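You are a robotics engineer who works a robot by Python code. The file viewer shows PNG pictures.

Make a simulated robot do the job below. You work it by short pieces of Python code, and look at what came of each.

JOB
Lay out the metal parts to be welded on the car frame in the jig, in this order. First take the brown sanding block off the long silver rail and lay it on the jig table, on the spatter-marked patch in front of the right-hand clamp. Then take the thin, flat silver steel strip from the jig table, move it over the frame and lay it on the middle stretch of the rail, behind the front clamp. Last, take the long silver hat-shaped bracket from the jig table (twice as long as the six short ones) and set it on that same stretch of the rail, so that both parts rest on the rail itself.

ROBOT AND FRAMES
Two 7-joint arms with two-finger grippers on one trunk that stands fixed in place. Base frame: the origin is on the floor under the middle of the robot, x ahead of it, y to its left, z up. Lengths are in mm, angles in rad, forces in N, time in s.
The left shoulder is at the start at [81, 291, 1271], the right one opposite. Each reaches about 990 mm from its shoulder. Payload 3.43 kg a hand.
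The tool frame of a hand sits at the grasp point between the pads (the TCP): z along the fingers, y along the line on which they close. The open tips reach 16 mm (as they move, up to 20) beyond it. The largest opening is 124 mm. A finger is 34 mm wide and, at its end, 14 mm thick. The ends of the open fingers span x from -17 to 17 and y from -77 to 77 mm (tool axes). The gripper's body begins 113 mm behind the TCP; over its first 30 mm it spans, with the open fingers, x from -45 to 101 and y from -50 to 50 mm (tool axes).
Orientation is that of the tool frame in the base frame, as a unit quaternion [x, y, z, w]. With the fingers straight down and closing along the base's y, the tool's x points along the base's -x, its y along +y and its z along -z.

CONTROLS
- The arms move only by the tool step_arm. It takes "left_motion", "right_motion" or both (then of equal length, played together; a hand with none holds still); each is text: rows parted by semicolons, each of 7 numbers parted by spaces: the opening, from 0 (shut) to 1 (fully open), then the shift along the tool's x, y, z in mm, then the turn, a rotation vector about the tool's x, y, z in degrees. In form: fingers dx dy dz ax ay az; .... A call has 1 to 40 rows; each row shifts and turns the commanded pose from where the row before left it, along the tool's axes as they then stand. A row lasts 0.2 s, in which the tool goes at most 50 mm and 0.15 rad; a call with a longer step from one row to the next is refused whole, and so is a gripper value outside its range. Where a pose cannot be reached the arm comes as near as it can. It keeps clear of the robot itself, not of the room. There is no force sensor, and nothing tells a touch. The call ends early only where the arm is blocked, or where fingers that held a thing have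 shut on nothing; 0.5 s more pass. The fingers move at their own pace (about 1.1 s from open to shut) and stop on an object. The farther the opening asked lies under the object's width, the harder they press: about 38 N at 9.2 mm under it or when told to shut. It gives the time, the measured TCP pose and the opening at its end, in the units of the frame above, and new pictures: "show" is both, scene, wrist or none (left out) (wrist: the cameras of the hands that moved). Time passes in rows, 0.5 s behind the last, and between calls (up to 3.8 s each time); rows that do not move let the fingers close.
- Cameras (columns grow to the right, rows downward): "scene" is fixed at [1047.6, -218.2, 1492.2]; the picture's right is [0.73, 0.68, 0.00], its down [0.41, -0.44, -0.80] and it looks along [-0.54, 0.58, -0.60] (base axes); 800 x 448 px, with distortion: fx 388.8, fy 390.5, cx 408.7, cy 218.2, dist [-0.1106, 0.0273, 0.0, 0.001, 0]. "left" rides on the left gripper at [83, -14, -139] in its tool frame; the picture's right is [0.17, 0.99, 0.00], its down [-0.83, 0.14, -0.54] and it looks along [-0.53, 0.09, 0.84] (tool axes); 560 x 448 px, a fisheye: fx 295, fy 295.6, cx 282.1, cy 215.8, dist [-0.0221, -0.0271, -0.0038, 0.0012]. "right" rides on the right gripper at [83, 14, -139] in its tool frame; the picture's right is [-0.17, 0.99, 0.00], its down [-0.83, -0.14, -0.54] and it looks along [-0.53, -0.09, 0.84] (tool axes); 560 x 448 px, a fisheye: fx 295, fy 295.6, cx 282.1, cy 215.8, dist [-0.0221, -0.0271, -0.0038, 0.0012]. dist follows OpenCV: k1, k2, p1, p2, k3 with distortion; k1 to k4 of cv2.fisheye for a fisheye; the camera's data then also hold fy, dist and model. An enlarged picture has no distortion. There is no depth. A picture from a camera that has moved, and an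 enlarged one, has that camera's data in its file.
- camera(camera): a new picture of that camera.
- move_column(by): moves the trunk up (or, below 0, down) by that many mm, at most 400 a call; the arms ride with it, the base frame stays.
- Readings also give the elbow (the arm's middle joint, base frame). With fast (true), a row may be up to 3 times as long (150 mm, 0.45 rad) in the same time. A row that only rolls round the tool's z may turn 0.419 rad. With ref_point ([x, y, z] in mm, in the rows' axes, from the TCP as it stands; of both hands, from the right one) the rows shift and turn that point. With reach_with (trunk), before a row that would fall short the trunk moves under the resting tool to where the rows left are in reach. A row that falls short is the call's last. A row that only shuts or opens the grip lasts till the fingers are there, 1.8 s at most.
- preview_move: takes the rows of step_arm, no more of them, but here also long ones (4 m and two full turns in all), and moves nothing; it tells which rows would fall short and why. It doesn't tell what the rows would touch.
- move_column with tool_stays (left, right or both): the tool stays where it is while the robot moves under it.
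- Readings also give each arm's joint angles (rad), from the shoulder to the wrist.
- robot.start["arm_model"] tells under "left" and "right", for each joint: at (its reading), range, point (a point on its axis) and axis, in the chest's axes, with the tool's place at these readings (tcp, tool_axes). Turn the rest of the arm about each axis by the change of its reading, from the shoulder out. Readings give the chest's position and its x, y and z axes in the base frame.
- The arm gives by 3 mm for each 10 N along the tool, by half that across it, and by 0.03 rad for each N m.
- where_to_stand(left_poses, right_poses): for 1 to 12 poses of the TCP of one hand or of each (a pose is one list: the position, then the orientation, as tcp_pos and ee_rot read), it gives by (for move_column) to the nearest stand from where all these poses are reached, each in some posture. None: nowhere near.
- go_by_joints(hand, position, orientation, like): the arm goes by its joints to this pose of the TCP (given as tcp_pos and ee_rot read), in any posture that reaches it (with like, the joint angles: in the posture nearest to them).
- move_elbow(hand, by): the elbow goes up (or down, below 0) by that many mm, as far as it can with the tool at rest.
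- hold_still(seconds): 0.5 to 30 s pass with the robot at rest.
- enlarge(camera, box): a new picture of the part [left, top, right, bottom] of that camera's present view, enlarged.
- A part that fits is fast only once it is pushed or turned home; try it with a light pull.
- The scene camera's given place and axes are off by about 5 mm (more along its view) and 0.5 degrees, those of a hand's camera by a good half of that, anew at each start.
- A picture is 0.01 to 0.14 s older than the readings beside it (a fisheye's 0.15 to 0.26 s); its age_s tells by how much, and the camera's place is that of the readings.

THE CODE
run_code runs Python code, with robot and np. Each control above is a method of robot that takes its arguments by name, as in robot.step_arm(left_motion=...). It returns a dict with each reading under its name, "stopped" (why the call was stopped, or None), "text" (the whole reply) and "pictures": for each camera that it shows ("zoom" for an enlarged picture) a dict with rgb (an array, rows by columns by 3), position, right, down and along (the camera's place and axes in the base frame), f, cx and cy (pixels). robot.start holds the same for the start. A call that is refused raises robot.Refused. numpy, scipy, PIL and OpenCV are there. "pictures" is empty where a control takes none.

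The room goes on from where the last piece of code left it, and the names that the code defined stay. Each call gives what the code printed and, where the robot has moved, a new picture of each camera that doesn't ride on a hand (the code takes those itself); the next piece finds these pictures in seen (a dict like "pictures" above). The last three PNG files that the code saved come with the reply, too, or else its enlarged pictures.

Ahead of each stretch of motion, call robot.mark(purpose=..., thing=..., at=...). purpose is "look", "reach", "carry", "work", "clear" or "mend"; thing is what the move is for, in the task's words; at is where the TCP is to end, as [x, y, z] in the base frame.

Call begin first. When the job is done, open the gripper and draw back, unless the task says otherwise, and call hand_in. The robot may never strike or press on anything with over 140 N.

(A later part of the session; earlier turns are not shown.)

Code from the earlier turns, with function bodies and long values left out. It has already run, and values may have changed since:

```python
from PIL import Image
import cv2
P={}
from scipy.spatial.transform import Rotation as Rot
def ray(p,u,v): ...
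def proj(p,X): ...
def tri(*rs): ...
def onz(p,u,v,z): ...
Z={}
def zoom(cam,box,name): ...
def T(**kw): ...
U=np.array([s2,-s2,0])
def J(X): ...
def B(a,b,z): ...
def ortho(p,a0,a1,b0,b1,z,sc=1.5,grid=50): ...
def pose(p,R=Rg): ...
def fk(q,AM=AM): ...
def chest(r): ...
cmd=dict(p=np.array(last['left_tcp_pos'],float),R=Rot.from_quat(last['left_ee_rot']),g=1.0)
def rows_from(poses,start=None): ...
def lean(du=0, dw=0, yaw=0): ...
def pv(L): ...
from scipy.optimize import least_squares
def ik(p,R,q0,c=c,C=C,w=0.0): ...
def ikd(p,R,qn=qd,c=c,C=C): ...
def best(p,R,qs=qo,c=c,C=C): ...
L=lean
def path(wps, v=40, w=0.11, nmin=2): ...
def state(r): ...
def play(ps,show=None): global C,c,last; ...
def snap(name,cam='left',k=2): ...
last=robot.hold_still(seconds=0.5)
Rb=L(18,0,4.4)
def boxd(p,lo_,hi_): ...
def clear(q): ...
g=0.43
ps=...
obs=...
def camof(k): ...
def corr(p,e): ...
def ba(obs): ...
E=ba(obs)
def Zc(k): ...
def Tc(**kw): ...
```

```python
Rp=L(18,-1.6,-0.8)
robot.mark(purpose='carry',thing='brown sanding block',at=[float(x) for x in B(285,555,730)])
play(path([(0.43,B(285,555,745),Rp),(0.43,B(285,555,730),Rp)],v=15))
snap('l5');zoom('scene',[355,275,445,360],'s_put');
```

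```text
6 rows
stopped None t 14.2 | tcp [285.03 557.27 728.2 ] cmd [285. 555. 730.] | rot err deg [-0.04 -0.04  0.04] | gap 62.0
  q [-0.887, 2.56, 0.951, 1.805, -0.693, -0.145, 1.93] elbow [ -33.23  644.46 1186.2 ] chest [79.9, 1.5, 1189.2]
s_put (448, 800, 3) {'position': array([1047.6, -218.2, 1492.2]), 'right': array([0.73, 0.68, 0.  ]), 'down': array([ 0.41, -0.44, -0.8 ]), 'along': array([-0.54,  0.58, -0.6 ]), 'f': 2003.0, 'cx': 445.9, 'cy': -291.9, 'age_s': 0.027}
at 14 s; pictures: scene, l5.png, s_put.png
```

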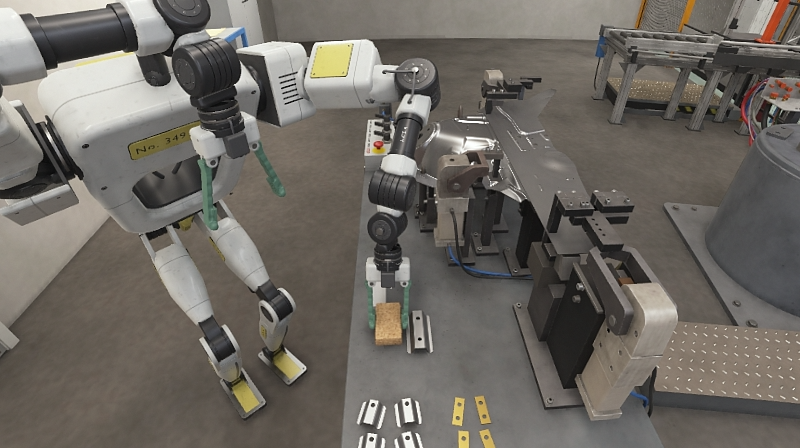

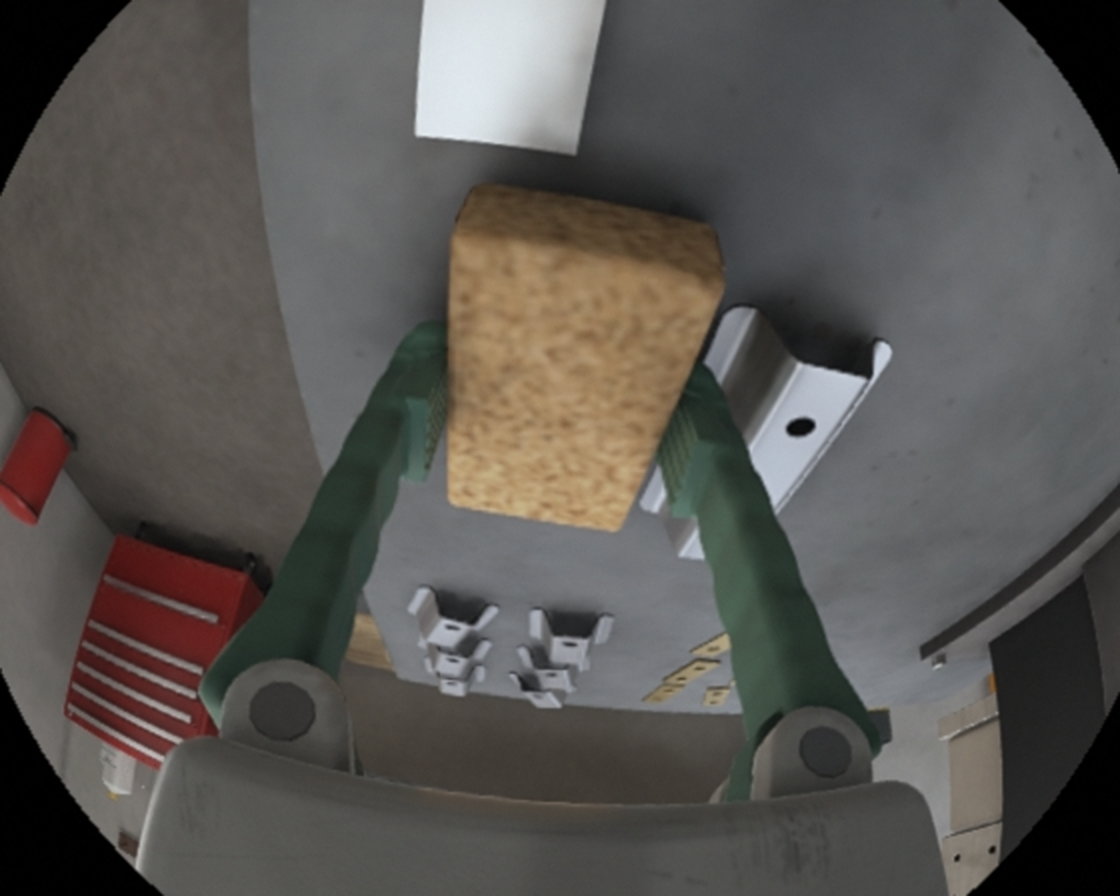

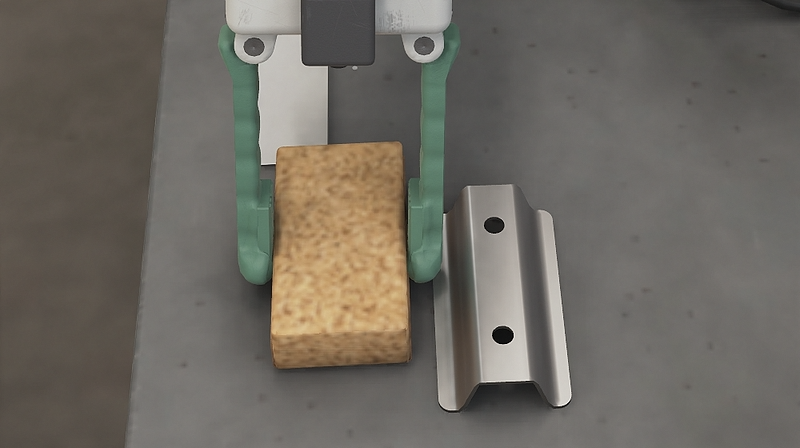

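```python
zoom('left',[190,30,390,200],'l5a');zoom('left',[300,130,460,290],'l5b');zoom('left',[200,90,400,290],'l5z');
```

```text
l5a (560, 560, 3) {'position': array([503.8, 272.1, 835.5]), 'right': array([ 0.6 ,  0.8 , -0.08]), 'down': array([ 0.55, -0.33,  0.77]), 'along': array([ 0.59, -0.5 , -0.64]), 'f': 660.0, 'cx': 254.9, 'cy': 559.3, 'age_s': 0.161}
l5b (560, 560, 3) {'position': array([503.8, 272.1, 835.5]), 'right': array([ 0.6 ,  0.8 , -0.08]), 'down': array([ 0.55, -0.33,  0.77]), 'along': array([ 0.59, -0.5 , -0.64]), 'f': 837.7, 'cx': -51.0, 'cy': 301.1, 'age_s': 0.161}
l5z (560, 560, 3) {'position': array([503.8, 272.1, 835.5]), 'right': array([ 0.6 ,  0.8 , -0.08]), 'down': array([ 0.55, -0.33,  0.77]), 'along': array([ 0.59, -0.5 , -0.64]), 'f': 730.7, 'cx': 224.6, 'cy': 358.3, 'age_s': 0.161}
at 14 s; pictures: l5a.png, l5b.png, l5z.png
```

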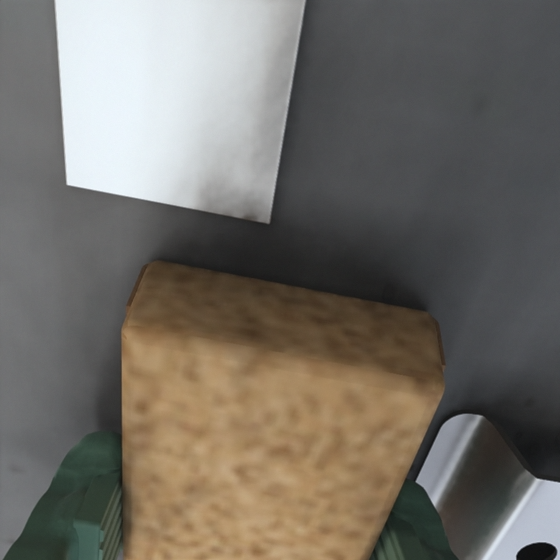

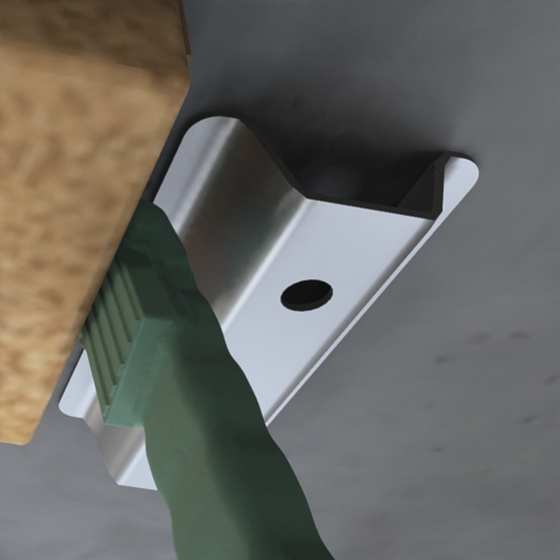

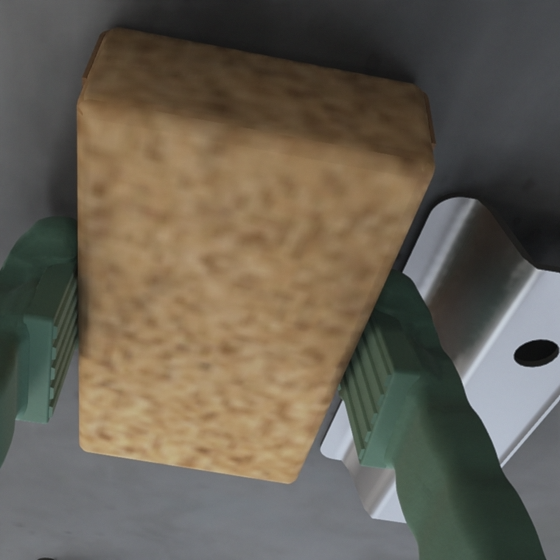

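```python
obs['sBL']['l5a']=(66.5,184.5);obs['sBR']['l5a']=(270,223.5);obs['hole_far']['l5b']=(306.5,295.5)
E=ba(obs)
for v in [dict(s_put=(276.5,147),l5z=(79,103)),dict(s_put=(402,141),l5z=(434,168)),dict(s_put=(271,336),l5z=(80,450)),dict(s_put=(409,331),l5z=(296,484))]:print(Tc(**v))
def ona(p,u,v,a):
    o,d=ray(p,u,v);return J(o+d*(a-o@U)/(d@U))
for a in [340,341,342,343]: print(a,ona(Zc('s_put'),340,366,a),ona(Zc('l5a'),290,285,a-110))
```

```text
chi2 21.851132262380286 n 73
s [-1.83 -0.74  0.87] [0.17 0.03 0.44]
l [-0.34 -0.68 -0.51] [ 0.16  0.27 -0.19]
r [-0.16  0.36  3.45] [0.1  0.05 0.03]
sTL [120.94 508.76 702.27] [0.97 1.17 2.27]
sTR [121.19 548.38 701.93] [0.98 1.17 2.25]
sBR [220.55 548.92 701.85] [0.94 1.08 2.13]
sBL [220.55 509.2  701.95] [0.91 1.1  2.12]
spot [328.71 573.96 701.12] [1.11 1.18 2.15]
spot2 [230.51 575.96 700.67] [0.98 1.09 2.13]
hole_near [341.7  629.25 722.09] [1.12 1.17 2.09]
hole_far [279.87 629.2  721.83] [1.06 1.1  1.97]
slot1 [ 48.13 946.61 979.86] [0.79 1.22 1.87]
slot2 [102.4  942.36 979.39] [0.8  1.22 1.86]
slot3 [  65.91 1031.85  979.6 ] [0.84 1.24 1.89]
holeM [-127.99 1000.39  981.7 ] [0.88 1.13 2.02]
holeS [-166.62 1003.02  983.08] [0.95 1.14 2.14]
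holeL [-185.32  968.    979.52] [0.93 1.11 2.22]
holeR [-180.16 1050.89  985.97] [0.97 1.27 2.11]
dome1 [  11.4  1009.57  983.68] [0.84 1.27 1.92]
bolt1 [  -2.94  824.8  1037.45] [0.79 1.14 1.98]
bolt2 [  -1.05  851.32 1036.93] [0.8  1.16 1.98]
(array([232.46, 525.28, 728.03]), array([0.5, 0.5]))
(array([232.22, 586.34, 728.82]), array([0.2, 0.2]))
(array([341.36, 525.32, 727.44]), array([0.3, 0.3]))
(array([341.79, 587.15, 727.83]), array([0.2, 0.2]))
340 [340.   554.96 701.21] [230.   555.28 705.88]
341 [341.   555.01 702.64] [231.   555.39 703.95]
342 [342.   555.07 704.07] [232.   555.49 702.01]
343 [343.   555.12 705.49] [233.   555.6  700.08]
at 14 s; pictures: none, as the robot has not moved
```

```python
p0=B(285,555,728.5)
robot.mark(purpose='clear',thing='brown sanding block',at=[float(x) for x in p0])
play([(0.43,p0,Rp),(0.58,p0,Rp)])
robot.mark(purpose='reach',thing='thin flat silver steel strip',at=[float(x) for x in B(171,528,720)])
Rs=L(0,0,0.3)
play(path([(0.58,B(278,555,762),L(17,-1,-0.5)),(0.54,B(220,543,772),L(9)),(0.47,B(174,528,755),L(1,0,0.3)),(0.45,B(171,527.5,732),Rs)],v=30))
snap('l6');zoom('scene',[355,265,445,360],'s6');zoom('left',[190,80,370,260],'l6z');
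```

```text
2 rows
stopped None t 15.1 | tcp [284.75 557.55 728.1 ] cmd [285.  555.  728.5] | rot err deg [-0.06 -0.05  0.15] | gap 71.5
  q [-0.888, 2.56, 0.951, 1.805, -0.691, -0.145, 1.929] elbow [ -30.83  642.34 1187.4 ] chest [80.1, 1.4, 1189.1]
8 rows
stopped None t 17.1 | tcp [171.69 529.62 730.9 ] cmd [171.  527.5 732. ] | rot err deg [-0.02 -0.26 -0.07] | gap 56.3
  q [-0.836, 2.562, 0.949, 1.986, -1.019, -0.108, 2.129] elbow [ -33.8   644.88 1200.6 ] chest [81.3, 0.2, 1185.7]
s6 (448, 800, 3) {'position': array([1047.6, -218.2, 1492.2]), 'right': array([0.73, 0.68, 0.  ]), 'down': array([ 0.41, -0.44, -0.8 ]), 'along': array([-0.54,  0.58, -0.6 ]), 'f': 1797.3, 'cx': 441.2, 'cy': -215.9, 'age_s': 0.032}
l6z (560, 560, 3) {'position': array([426.6, 301.9, 869.3]), 'right': array([ 0.58,  0.82, -0.  ]), 'down': array([ 0.69, -0.48,  0.54]), 'along': array([ 0.44, -0.31, -0.84]), 'f': 813.3, 'cx': 286.8, 'cy': 427.7, 'age_s': 0.167}
at 17 s; pictures: scene, l6.png, s6.png, l6z.png
```

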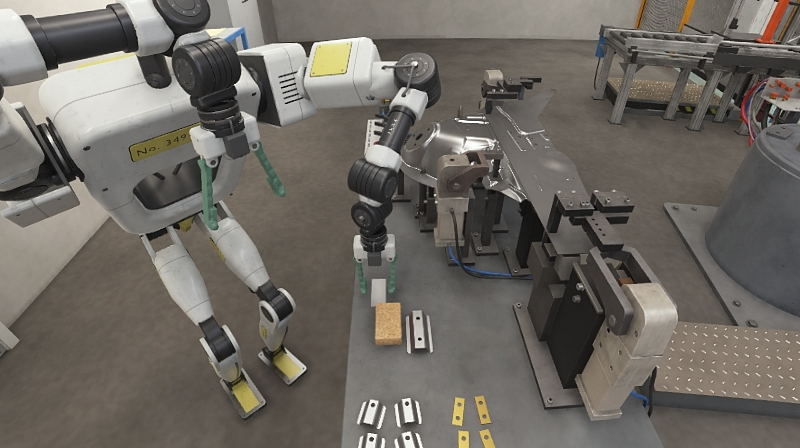

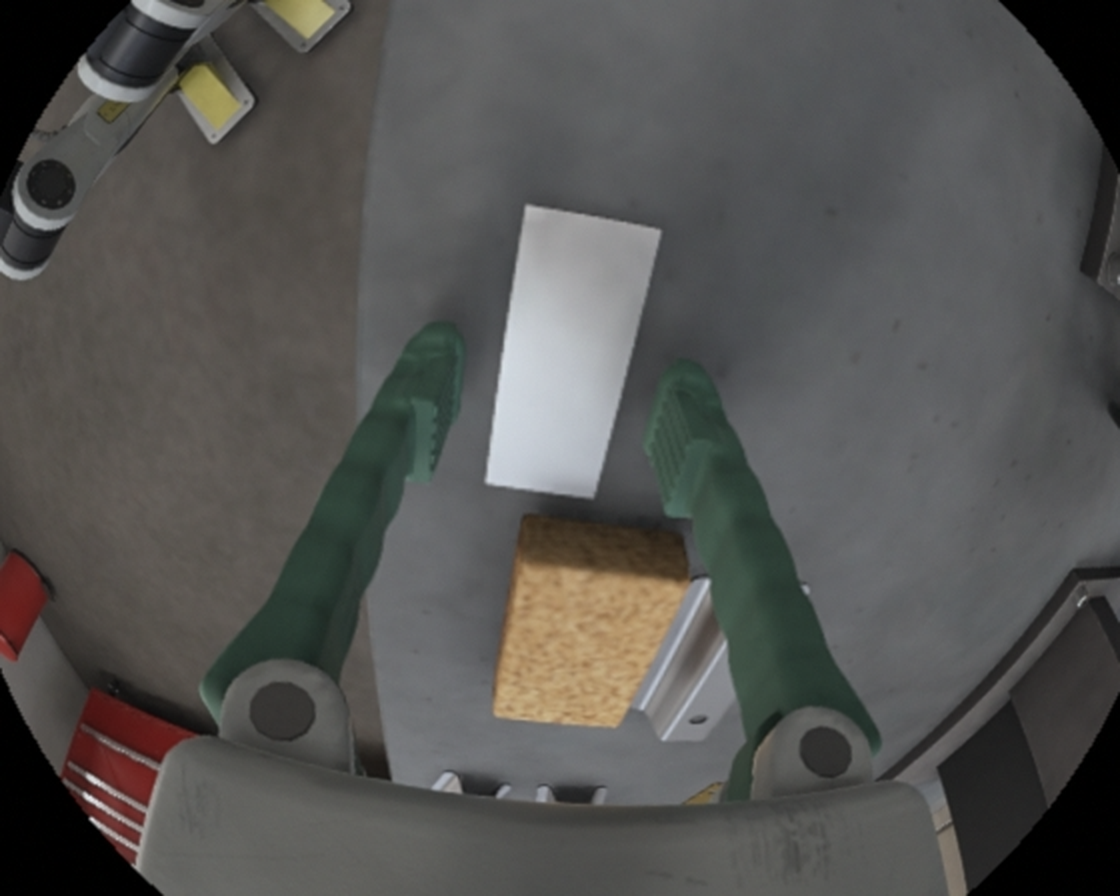

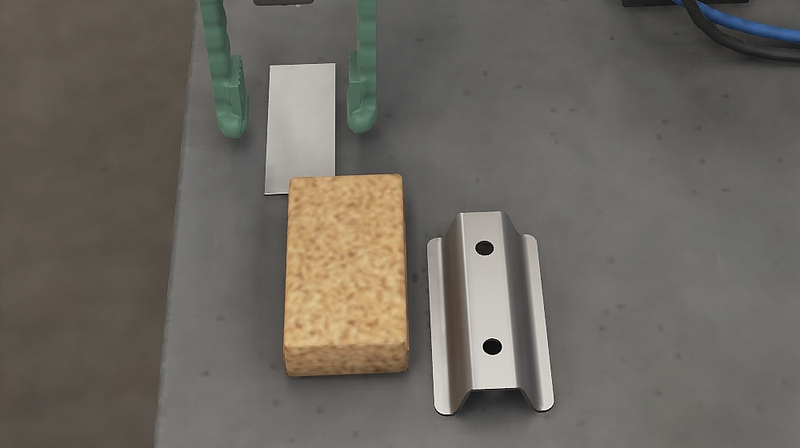

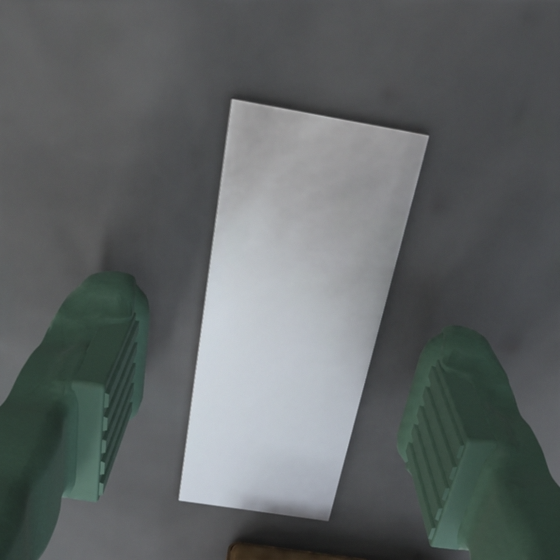

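```python
for k,uv in dict(sTL=(231.5,98.5),sTR=(428.5,135),sBR=(329,520.5),sBL=(178.5,500.5)).items():
    obs[k]['l6z']=uv;print(k,J(onz(Zc('l6z'),*uv,701.5)))
E=ba(obs)
zoom('scene',[352,270,402,310],'s6b');
```

```text
sTL [120.32 509.83 701.5 ]
sTR [120.28 549.44 701.5 ]
sBR [220.22 549.81 701.5 ]
sBL [220.46 509.9  701.5 ]
chi2 29.178309982096337 n 77
s [-1.88 -1.67  1.55] [0.22 0.08 0.48]
l [ 0.08  0.7  -1.79] [ 0.14  0.26 -0.14]
r [0.62 1.01 2.29] [0.09 0.07 0.13]
sTL [120.46 510.07 704.76] [0.91 0.84 1.85]
sTR [120.62 549.51 704.45] [0.92 0.83 1.78]
sBR [220.03 549.64 704.43] [0.93 0.84 1.56]
sBL [220.   510.07 704.59] [0.9  0.88 1.57]
spot [328.02 574.6  703.63] [1.1  0.96 1.67]
spot2 [230.05 576.53 703.23] [0.98 0.85 1.58]
hole_near [341.09 629.78 724.56] [1.1  0.95 1.6 ]
hole_far [279.43 629.57 724.14] [1.03 0.85 1.34]
slot1 [ 48.19 947.03 981.71] [0.77 0.99 1.18]
slot2 [102.46 942.71 981.26] [0.78 1.01 1.17]
slot3 [  66.04 1032.25  981.48] [0.82 0.99 1.16]
holeM [-128.02 1000.97  983.48] [0.85 0.85 1.36]
holeS [-166.7  1003.7   984.81] [0.9  0.87 1.51]
holeL [-185.46  968.65  981.27] [0.89 0.85 1.61]
holeR [-180.18 1051.68  987.72] [0.92 1.01 1.44]
dome1 [  11.54 1010.02  985.55] [0.82 1.02 1.22]
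bolt1 [  -2.86  825.48 1039.29] [0.75 0.94 1.34]
bolt2 [  -0.95  851.98 1038.79] [0.76 0.96 1.33]
s6b (448, 800, 3) {'position': array([1047.6, -218.2, 1492.2]), 'right': array([0.73, 0.68, 0.  ]), 'down': array([ 0.41, -0.44, -0.8 ]), 'along': array([-0.54,  0.58, -0.6 ]), 'f': 4305.2, 'cx': 753.7, 'cy': -572.7, 'age_s': 0.032}
at 17 s; pictures: s6b.png
```

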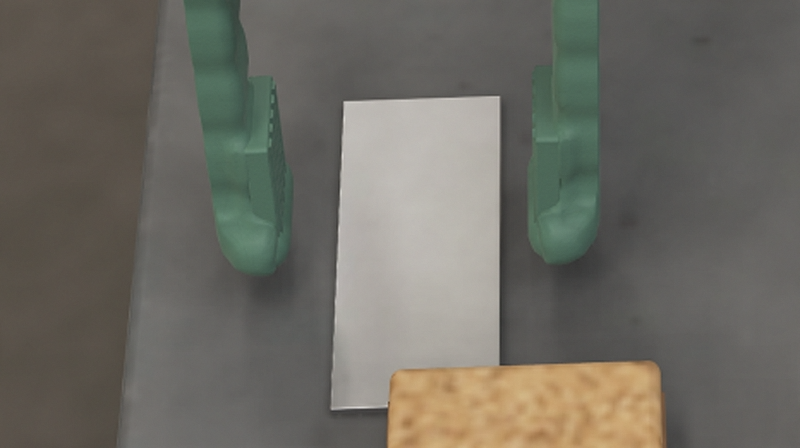

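```python
robot.mark(purpose='reach',thing='thin flat silver steel strip',at=[float(x) for x in B(170,528,718)])
play([(0.42,B(170,528,725),Rs),(0.40,B(170,528,720.5),Rs),(0.40,B(170,528,718),Rs)])
zoom('scene',[352,270,402,310],'s7b');zoom('left',[190,80,370,260],'l7z');
```

```text
3 rows
stopped None t 18.0 | tcp [169.99 529.2  719.1 ] cmd [170. 528. 718.] | rot err deg [-0.02 -0.26 -0.07] | gap 49.5
  q [-0.866, 2.56, 0.955, 1.967, -1.016, -0.126, 2.112] elbow [ -32.31  648.77 1190.6 ] chest [79.9, 0.0, 1187.0]
s7b (448, 800, 3) {'position': array([1047.6, -218.2, 1492.2]), 'right': array([0.73, 0.68, 0.  ]), 'down': array([ 0.41, -0.44, -0.8 ]), 'along': array([-0.54,  0.58, -0.6 ]), 'f': 4305.2, 'cx': 753.7, 'cy': -572.7, 'age_s': 0.029}
l7z (560, 560, 3) {'position': array([426.9, 301.9, 859.5]), 'right': array([ 0.58,  0.82, -0.  ]), 'down': array([ 0.69, -0.49,  0.54]), 'along': array([ 0.44, -0.31, -0.84]), 'f': 813.3, 'cx': 286.8, 'cy': 427.7, 'age_s': 0.163}
at 18 s; pictures: scene, s7b.png, l7z.png
```

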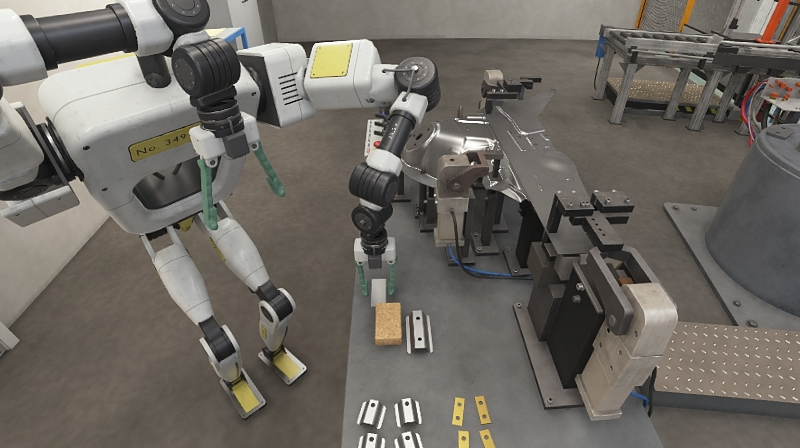

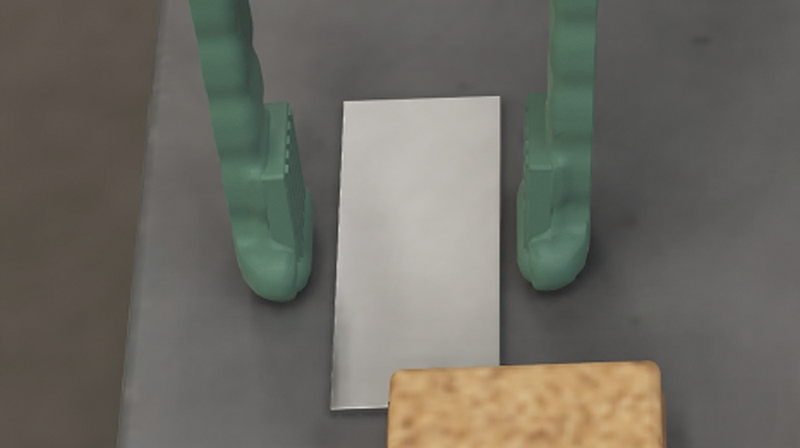

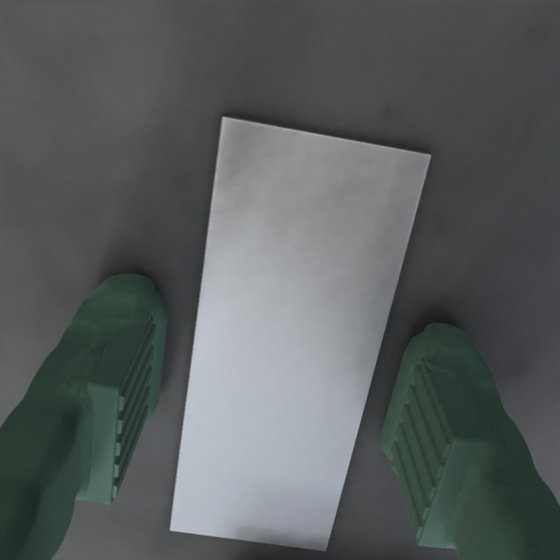

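```python
def pnp(p,uv):
    K=np.array([[p['f'],0,p['cx']],[0,p['f'],p['cy']],[0,0,1.]])
    O=np.array([[-50,-20,0],[-50,20,0],[50,20,0],[50,-20,0]],float)
    ok,rv,tv=cv2.solvePnP(O,np.array(uv,float),K,None,flags=cv2.SOLVEPNP_IPPE);rv,tv=cv2.solvePnPRefineLM(O,np.array(uv,float),K,None,rv,tv)
    A=np.array([[0.1658,0.9862,0],[-0.8309,0.1394,-0.5386],[-0.5312,0.0897,0.8425]]).T
    return A@tv.ravel()+[83,-14,-139],A@cv2.Rodrigues(rv)[0]
print(*pnp(Z['l6z'],[(231.5,98.5),(428.5,135),(329,520.5),(178.5,500.5)]))
print(*pnp(Z['l7z'],[(222,117),(431.5,154),(326.5,551),(169.5,530.5)]))
```

```text
[-0.1   0.22 29.97] [[-1.   -0.01  0.01]
 [-0.01  1.    0.01]
 [-0.01  0.01 -1.  ]]
[-1.18 -0.71 18.52] [[-1.   -0.01  0.  ]
 [-0.01  1.    0.01]
 [-0.    0.01 -1.  ]]
at 18 s; pictures: none, as the robot has not moved
```

```python
play([(0.265,cmd['p'],Rs)])
zoom('scene',[352,270,402,310],'s8b');zoom('left',[190,90,370,270],'l8z');
```

```text
1 rows
stopped None t 19.0 | tcp [170.34 528.99 719.1 ] cmd [170. 528. 718.] | rot err deg [ 0.09 -0.21 -0.07] | gap 32.7
  q [-0.867, 2.56, 0.956, 1.967, -1.018, -0.127, 2.114] elbow [ -32.88  645.23 1190.6 ] chest [80.1, 0.0, 1187.2]
s8b (448, 800, 3) {'position': array([1047.6, -218.2, 1492.2]), 'right': array([0.73, 0.68, 0.  ]), 'down': array([ 0.41, -0.44, -0.8 ]), 'along': array([-0.54,  0.58, -0.6 ]), 'f': 4305.2, 'cx': 753.7, 'cy': -572.7, 'age_s': 0.025}
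l8z (560, 560, 3) {'position': array([426.9, 301.4, 859.5]), 'right': array([0.58, 0.82, 0.  ]), 'down': array([ 0.69, -0.49,  0.54]), 'along': array([ 0.44, -0.31, -0.84]), 'f': 823.9, 'cx': 286.7, 'cy': 396.2, 'age_s': 0.159}
at 19 s; pictures: scene, s8b.png, l8z.png
```

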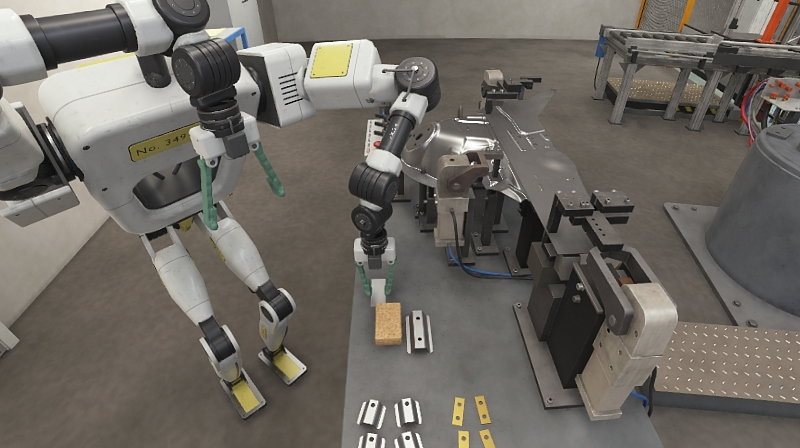

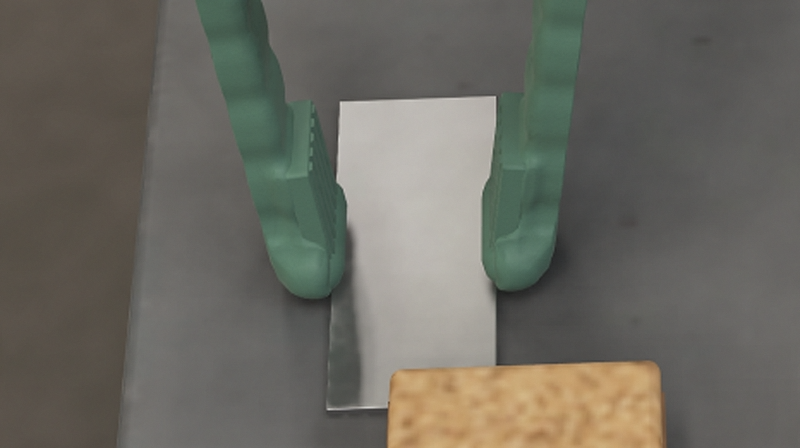

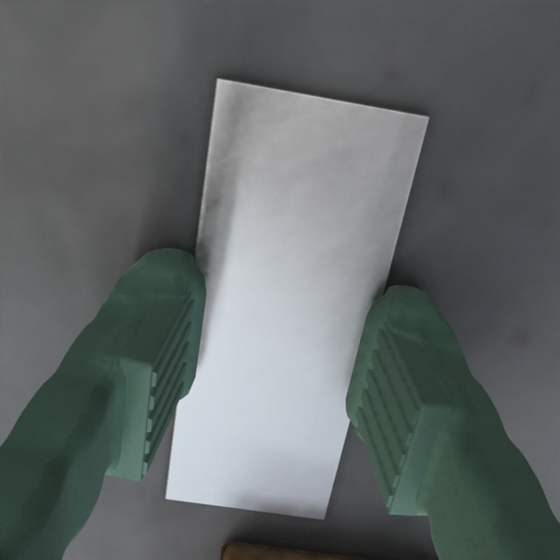

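```python
print(*pnp(Z['l8z'],[(217.5,78.5),(429,116.5),(323.5,519),(165.5,498.5)]))
p=robot.camera(camera='right')['pictures']['right'];uv=proj(p,B(170,529,705))[0];print(uv)
zoom('right',[int(uv[0]-35),int(uv[1]-35),int(uv[0]+35),int(uv[1]+35)],'r8z')
zoom('left',[230,150,340,260],'l8zz')
p=robot.camera(camera='scene')['pictures']['scene'];uv=proj(p,np.array(last['right_tcp_pos']))[0];print(uv)
zoom('scene',[int(uv[0]-55),int(uv[1]-35),int(uv[0]+55),int(uv[1]+35)],'s_rf');
```

```text
[-1.04 -1.45 19.23] [[-1.   -0.01  0.01]
 [-0.01  1.    0.01]
 [-0.01  0.01 -1.  ]]
[416.56 113.41]
r8z (560, 560, 3) {'position': array([ 348.8,   15.5, 1232.3]), 'right': array([ 0.17,  0.99, -0.  ]), 'down': array([ 0.83, -0.14,  0.54]), 'along': array([ 0.53, -0.09, -0.84]), 'f': 1501.5, 'cx': -535.7, 'cy': 909.1, 'age_s': 0.188}
l8zz (560, 560, 3) {'position': array([426.9, 301.4, 859.5]), 'right': array([0.58, 0.82, 0.  ]), 'down': array([ 0.69, -0.49,  0.54]), 'along': array([ 0.44, -0.31, -0.84]), 'f': 1456.0, 'cx': 264.5, 'cy': 335.8, 'age_s': 0.159}
[246.06 200.46]
s_rf (448, 800, 3) {'position': array([1047.6, -218.2, 1492.2]), 'right': array([0.73, 0.68, 0.  ]), 'down': array([ 0.41, -0.44, -0.8 ]), 'along': array([-0.54,  0.58, -0.6 ]), 'f': 2407.1, 'cx': 1436.9, 'cy': 340.8, 'age_s': 0.025}
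at 19 s; pictures: r8z.png, l8zz.png, s_rf.png
```

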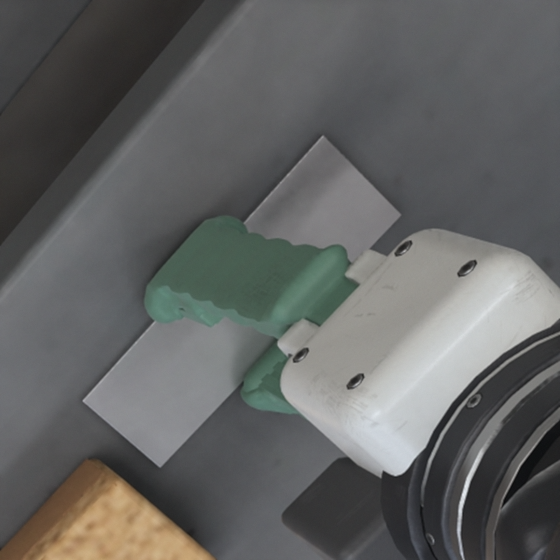

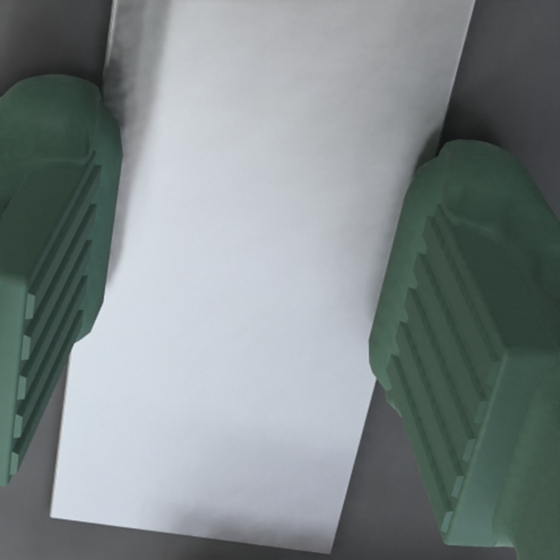

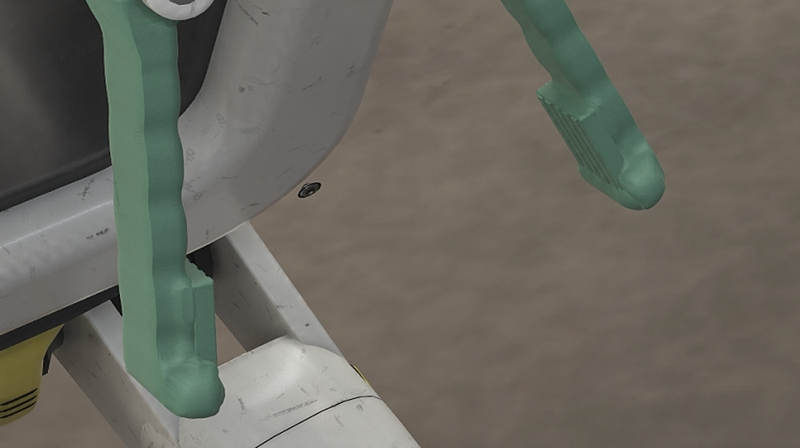

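```python
def crop(k,box,s): 
    im=Image.fromarray(Z[k]['rgb']).crop(box);return im.resize((im.width*s,im.height*s),Image.BICUBIC)
ims=[crop('s_blk',(180,0,270,50),6),crop('s_blk',(510,0,600,50),6),crop('s_blk2',(190,200,280,310),6),crop('s_rail2',(440,80,495,140),10)]
W_=Image.new('RGB',(1100,980));W_.paste(ims[0],(0,0));W_.paste(ims[1],(550,0));W_.paste(ims[2],(0,310));W_.paste(ims[3],(550,310));W_.save('tips.png')
zoom('left',[255,90,335,130],'l8e')
crop('s_patch',(130,80,290,120),6).save('edge.png')
```

```text
l8e (560, 560, 3) {'position': array([426.9, 301.4, 859.5]), 'right': array([0.58, 0.82, 0.  ]), 'down': array([ 0.69, -0.49,  0.54]), 'along': array([ 0.44, -0.31, -0.84]), 'f': 1909.7, 'cx': 188.6, 'cy': 1007.2, 'age_s': 0.159}
at 19 s; pictures: tips.png, l8e.png, edge.png
```

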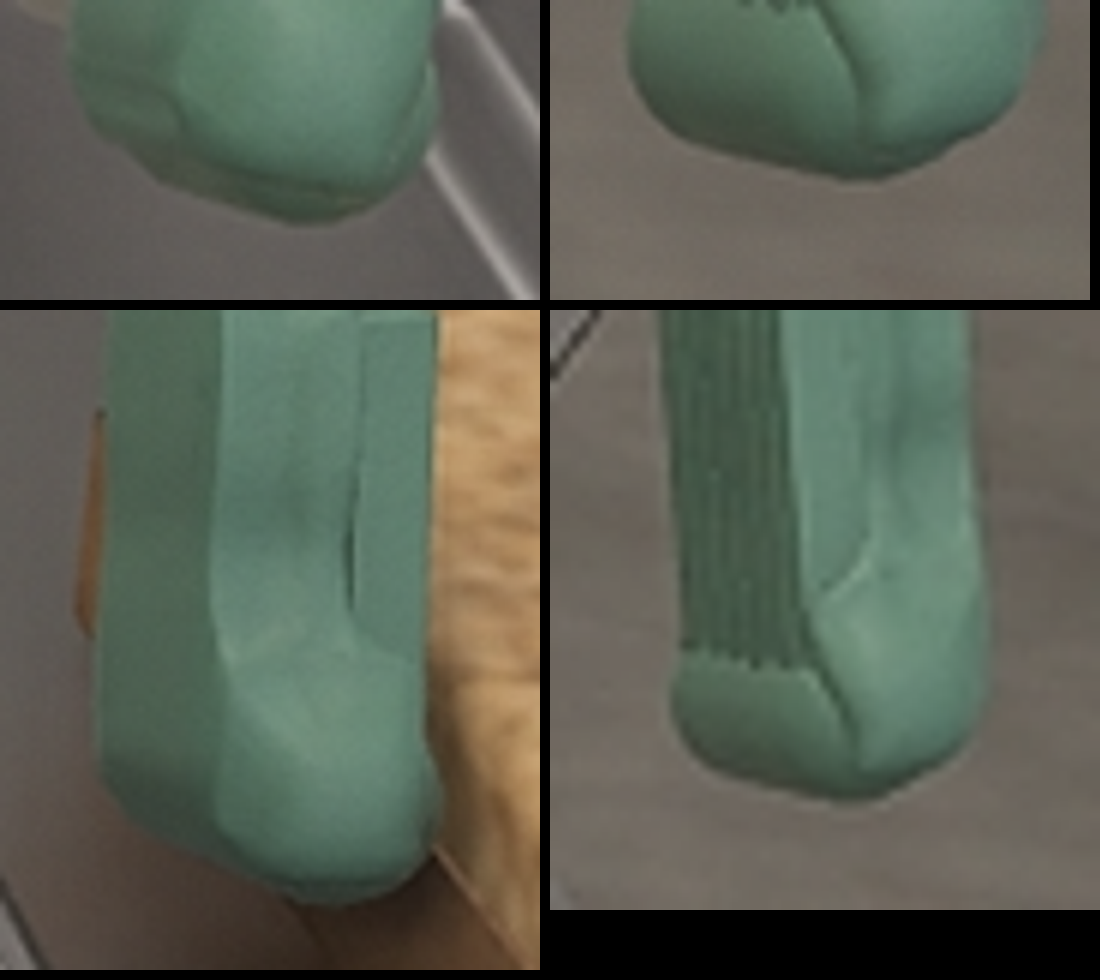

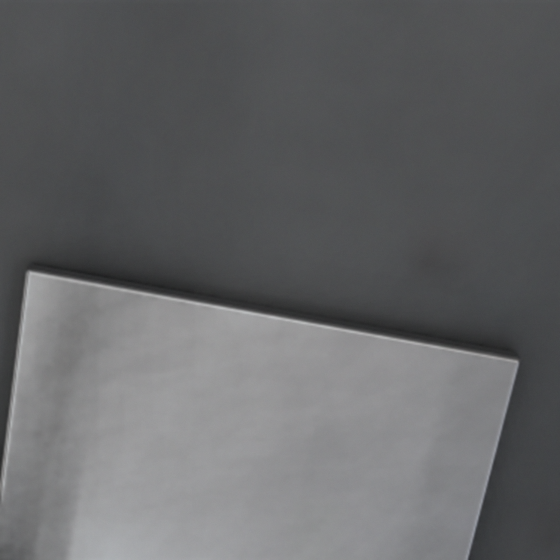

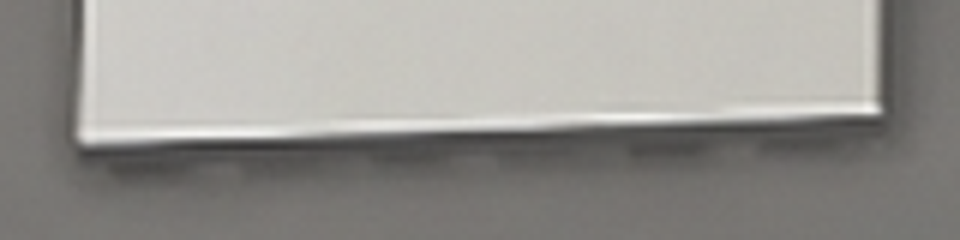

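```python
p1=B(170,528,713.5)
robot.mark(purpose='mend',thing='thin flat silver steel strip',at=[float(x) for x in p1])
play([(0.36,cmd['p'],Rs),(0.36,p1,Rs)])
zoom('scene',[352,270,402,310],'s9b');zoom('left',[190,90,370,270],'l9z');
```

```text
2 rows
stopped None t 20.1 | tcp [170.27 529.34 719.  ] cmd [170.  528.  713.5] | rot err deg [-0.17 -0.19 -0.07] | gap 44.2
  q [-0.869, 2.559, 0.955, 1.962, -1.014, -0.122, 2.105] elbow [ -30.97  645.73 1193.2 ] chest [79.0, -2.1, 1187.0]
s9b (448, 800, 3) {'position': array([1047.6, -218.2, 1492.2]), 'right': array([0.73, 0.68, 0.  ]), 'down': array([ 0.41, -0.44, -0.8 ]), 'along': array([-0.54,  0.58, -0.6 ]), 'f': 4305.2, 'cx': 753.7, 'cy': -572.7, 'age_s': 0.021}
l9z (560, 560, 3) {'position': array([426.6, 301.8, 858.9]), 'right': array([ 0.58,  0.82, -0.  ]), 'down': array([ 0.69, -0.48,  0.54]), 'along': array([ 0.44, -0.32, -0.84]), 'f': 823.9, 'cx': 286.7, 'cy': 396.2, 'age_s': 0.189}
at 20 s; pictures: scene, s9b.png, l9z.png
```

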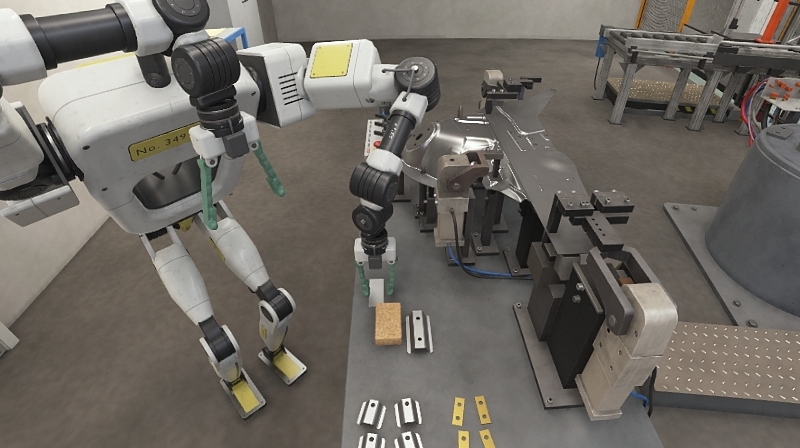

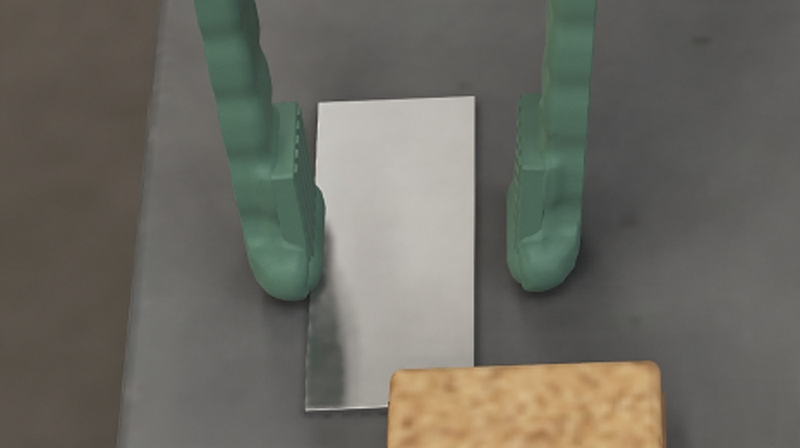

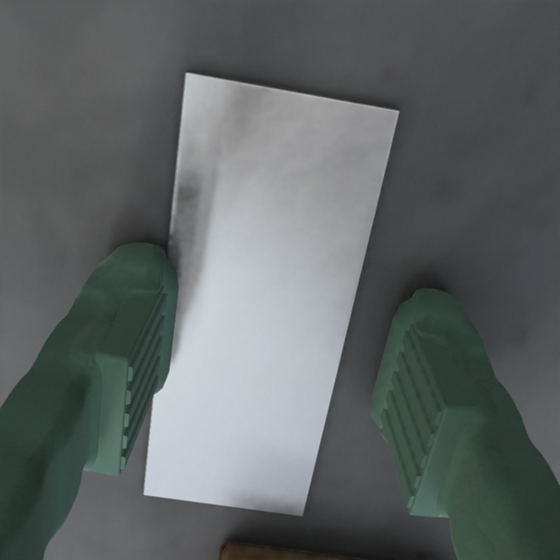

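```python
print(*pnp(Z['l9z'],[(185.5,72.5),(399,110.5),(303,515),(144,494.5)]))
p1=B(170,522.5,714)
robot.mark(purpose='mend',thing='thin flat silver steel strip',at=[float(x) for x in p1])
play([(0.36,B(170,528,724),Rs),(0.36,B(170,526,725),Rs),(0.40,B(170,522.5,724),Rs),(0.40,B(170,522.5,719),Rs),(0.40,p1,Rs)])
zoom('scene',[352,270,402,310],'s10b');zoom('left',[190,90,370,270],'l10z');
```

```text
[-0.9  -7.06 19.29] [[-1. -0.  0.]
 [-0.  1.  0.]
 [-0.  0. -1.]]
5 rows
stopped None t 21.6 | tcp [169.78 523.19 719.3 ] cmd [170.  522.5 714. ] | rot err deg [ 0.09 -0.21 -0.07] | gap 49.7
  q [-0.888, 2.557, 0.983, 1.974, -1.038, -0.141, 2.119] elbow [ -31.89  646.65 1183.7 ] chest [80.2, -0.3, 1186.6]
s10b (448, 800, 3) {'position': array([1047.6, -218.2, 1492.2]), 'right': array([0.73, 0.68, 0.  ]), 'down': array([ 0.41, -0.44, -0.8 ]), 'along': array([-0.54,  0.58, -0.6 ]), 'f': 4305.2, 'cx': 753.7, 'cy': -572.7, 'age_s': 0.032}
l10z (560, 560, 3) {'position': array([422.5, 298.4, 859.2]), 'right': array([0.58, 0.82, 0.  ]), 'down': array([ 0.69, -0.49,  0.54]), 'along': array([ 0.44, -0.31, -0.84]), 'f': 823.9, 'cx': 286.7, 'cy': 396.2, 'age_s': 0.167}
at 22 s; pictures: scene, s10b.png, l10z.png
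```

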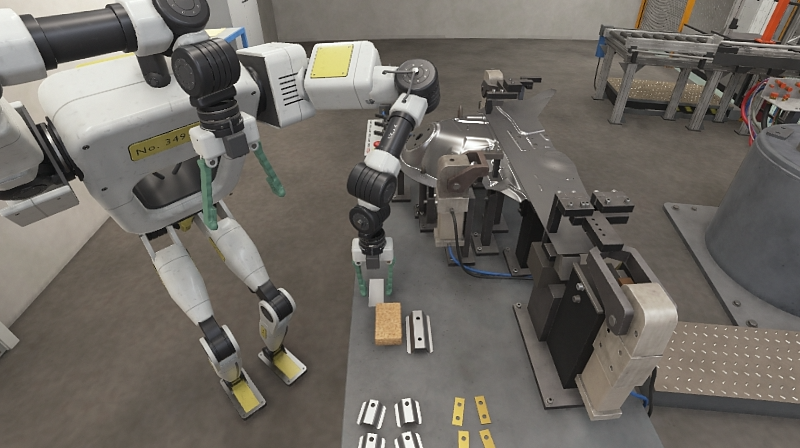

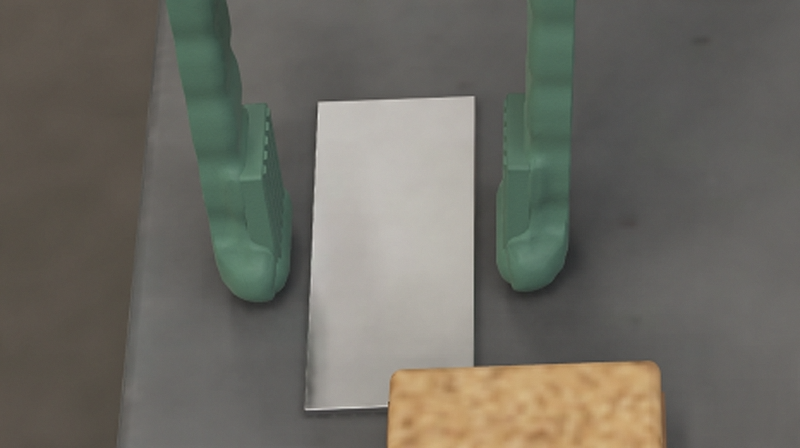

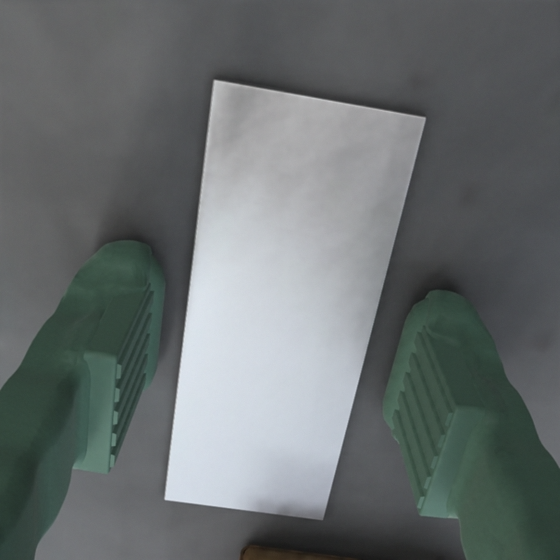

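```python
from scipy.ndimage import map_coordinates,gaussian_filter
def refine(p,uv,skip=(0.33,0.8)):
    g=gaussian_filter(p['rgb'].astype(float).mean(2),0.7);uv=np.array(uv,float);lines=[]
    for i in range(4):
        a,b=uv[i],uv[(i+1)%4];d=(b-a)/np.linalg.norm(b-a);n=np.array([d[1],-d[0]]);pts=[]
        for t in np.linspace(.05,.95,60):
            tt=t if i==1 else 1-t
            if i in(1,3) and skip[0]<tt<skip[1]:continue
            s=np.arange(-4,4.01,.25);q=a+(b-a)*t+s[:,None]*n;v=map_coordinates(g,[q[:,1],q[:,0]],order=3);gr=np.abs(np.gradient(v));w=np.maximum(gr-0.5*gr.max(),0);pts.append((q*w[:,None]).sum(0)/w.sum())
        vx,vy,x0,y0=cv2.fitLine(np.float32(pts),cv2.DIST_HUBER,0,.01,.01).ravel();lines.append(np.cross([x0,y0,1],[x0+100*vx,y0+100*vy,1]))
    out=[np.cross(lines[i-1],lines[i]) for i in range(4)];return np.array([o[:2]/o[2] for o in out])
for k,uv in dict(l6z=[(231.5,98.5),(428.5,135),(329,520.5),(178.5,500.5)],l7z=[(222,117),(431.5,154),(326.5,551),(169.5,530.5)],l8z=[(217.5,78.5),(429,116.5),(323.5,519),(165.5,498.5)],l9z=[(185.5,72.5),(399,110.5),(303,515),(144,494.5)],l10z=[(213.5,80),(425.5,117),(323,519.5),(164.5,499.5)]).items():
    t,R_=pnp(Z[k],refine(Z[k],uv));print(k,t,np.degrees(R_[:2,2]),np.degrees(R_[1,0]))
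W_=Image.new('RGB',(1140,1080))
for i,k in enumerate(['s8b','s9b','s10b']):W_.paste(crop(k,(210,200,590,320),3),(0,360*i))
W_.save('cmp.png')
```

```text
l6z [ 0.07  0.08 29.54] [0.34 0.17] -0.5323426547879465
l7z [-1.15 -0.84 18.65] [0.3  0.24] -0.5200954950450718
l8z [-0.8  -1.59 18.66] [0.24 0.25] -0.42745632280915
l9z [-0.75 -7.21 18.93] [ 0.2  -0.12] -0.25608573632292203
l10z [-1.07 -1.99 18.65] [0.25 0.28] -0.23611678739077385
at 22 s; pictures: cmp.png
```

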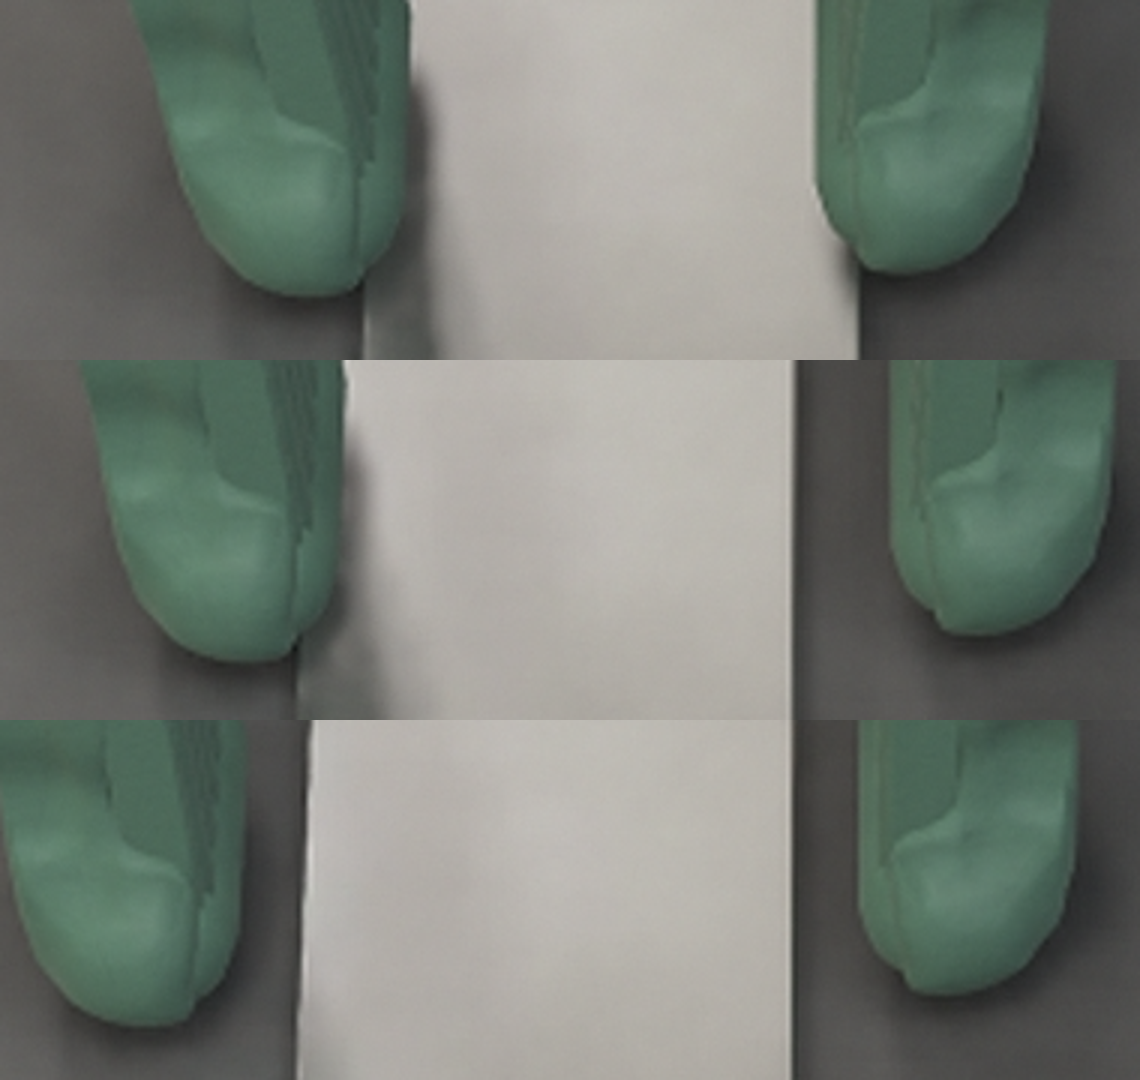

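```python
play([(0.22,cmd['p'],Rs)])
zoom('scene',[352,270,402,310],'s11b');zoom('left',[190,90,370,270],'l11z');
def sp(k,uv=[(216,79),(428,116.5),(323.5,519),(165,499)]):
    t,R_=pnp(Z[k],refine(Z[k],refine(Z[k],uv)));print(k,t,np.degrees(R_[:2,2]),np.degrees(R_[1,0]))
sp('l11z')
```

```text
1 rows
stopped None t 22.5 | tcp [170.06 521.49 719.7 ] cmd [170.  522.5 714. ] | rot err deg [-0.02 -0.26 -0.22] | gap 27.7
  q [-0.888, 2.555, 0.983, 1.976, -1.037, -0.14, 2.119] elbow [ -31.89  646.65 1183.7 ] chest [79.7, -0.7, 1186.5]
s11b (448, 800, 3) {'position': array([1047.6, -218.2, 1492.2]), 'right': array([0.73, 0.68, 0.  ]), 'down': array([ 0.41, -0.44, -0.8 ]), 'along': array([-0.54,  0.58, -0.6 ]), 'f': 4305.2, 'cx': 753.7, 'cy': -572.7, 'age_s': 0.045}
l11z (560, 560, 3) {'position': array([421.2, 297.9, 859.6]), 'right': array([ 0.58,  0.82, -0.  ]), 'down': array([ 0.69, -0.49,  0.54]), 'along': array([ 0.44, -0.31, -0.84]), 'f': 823.9, 'cx': 286.7, 'cy': 396.2, 'age_s': 0.18}
l11z [-0.86 -1.67 19.29] [0.16 0.15] -0.12530522477076989
at 23 s; pictures: scene, s11b.png, l11z.png
```

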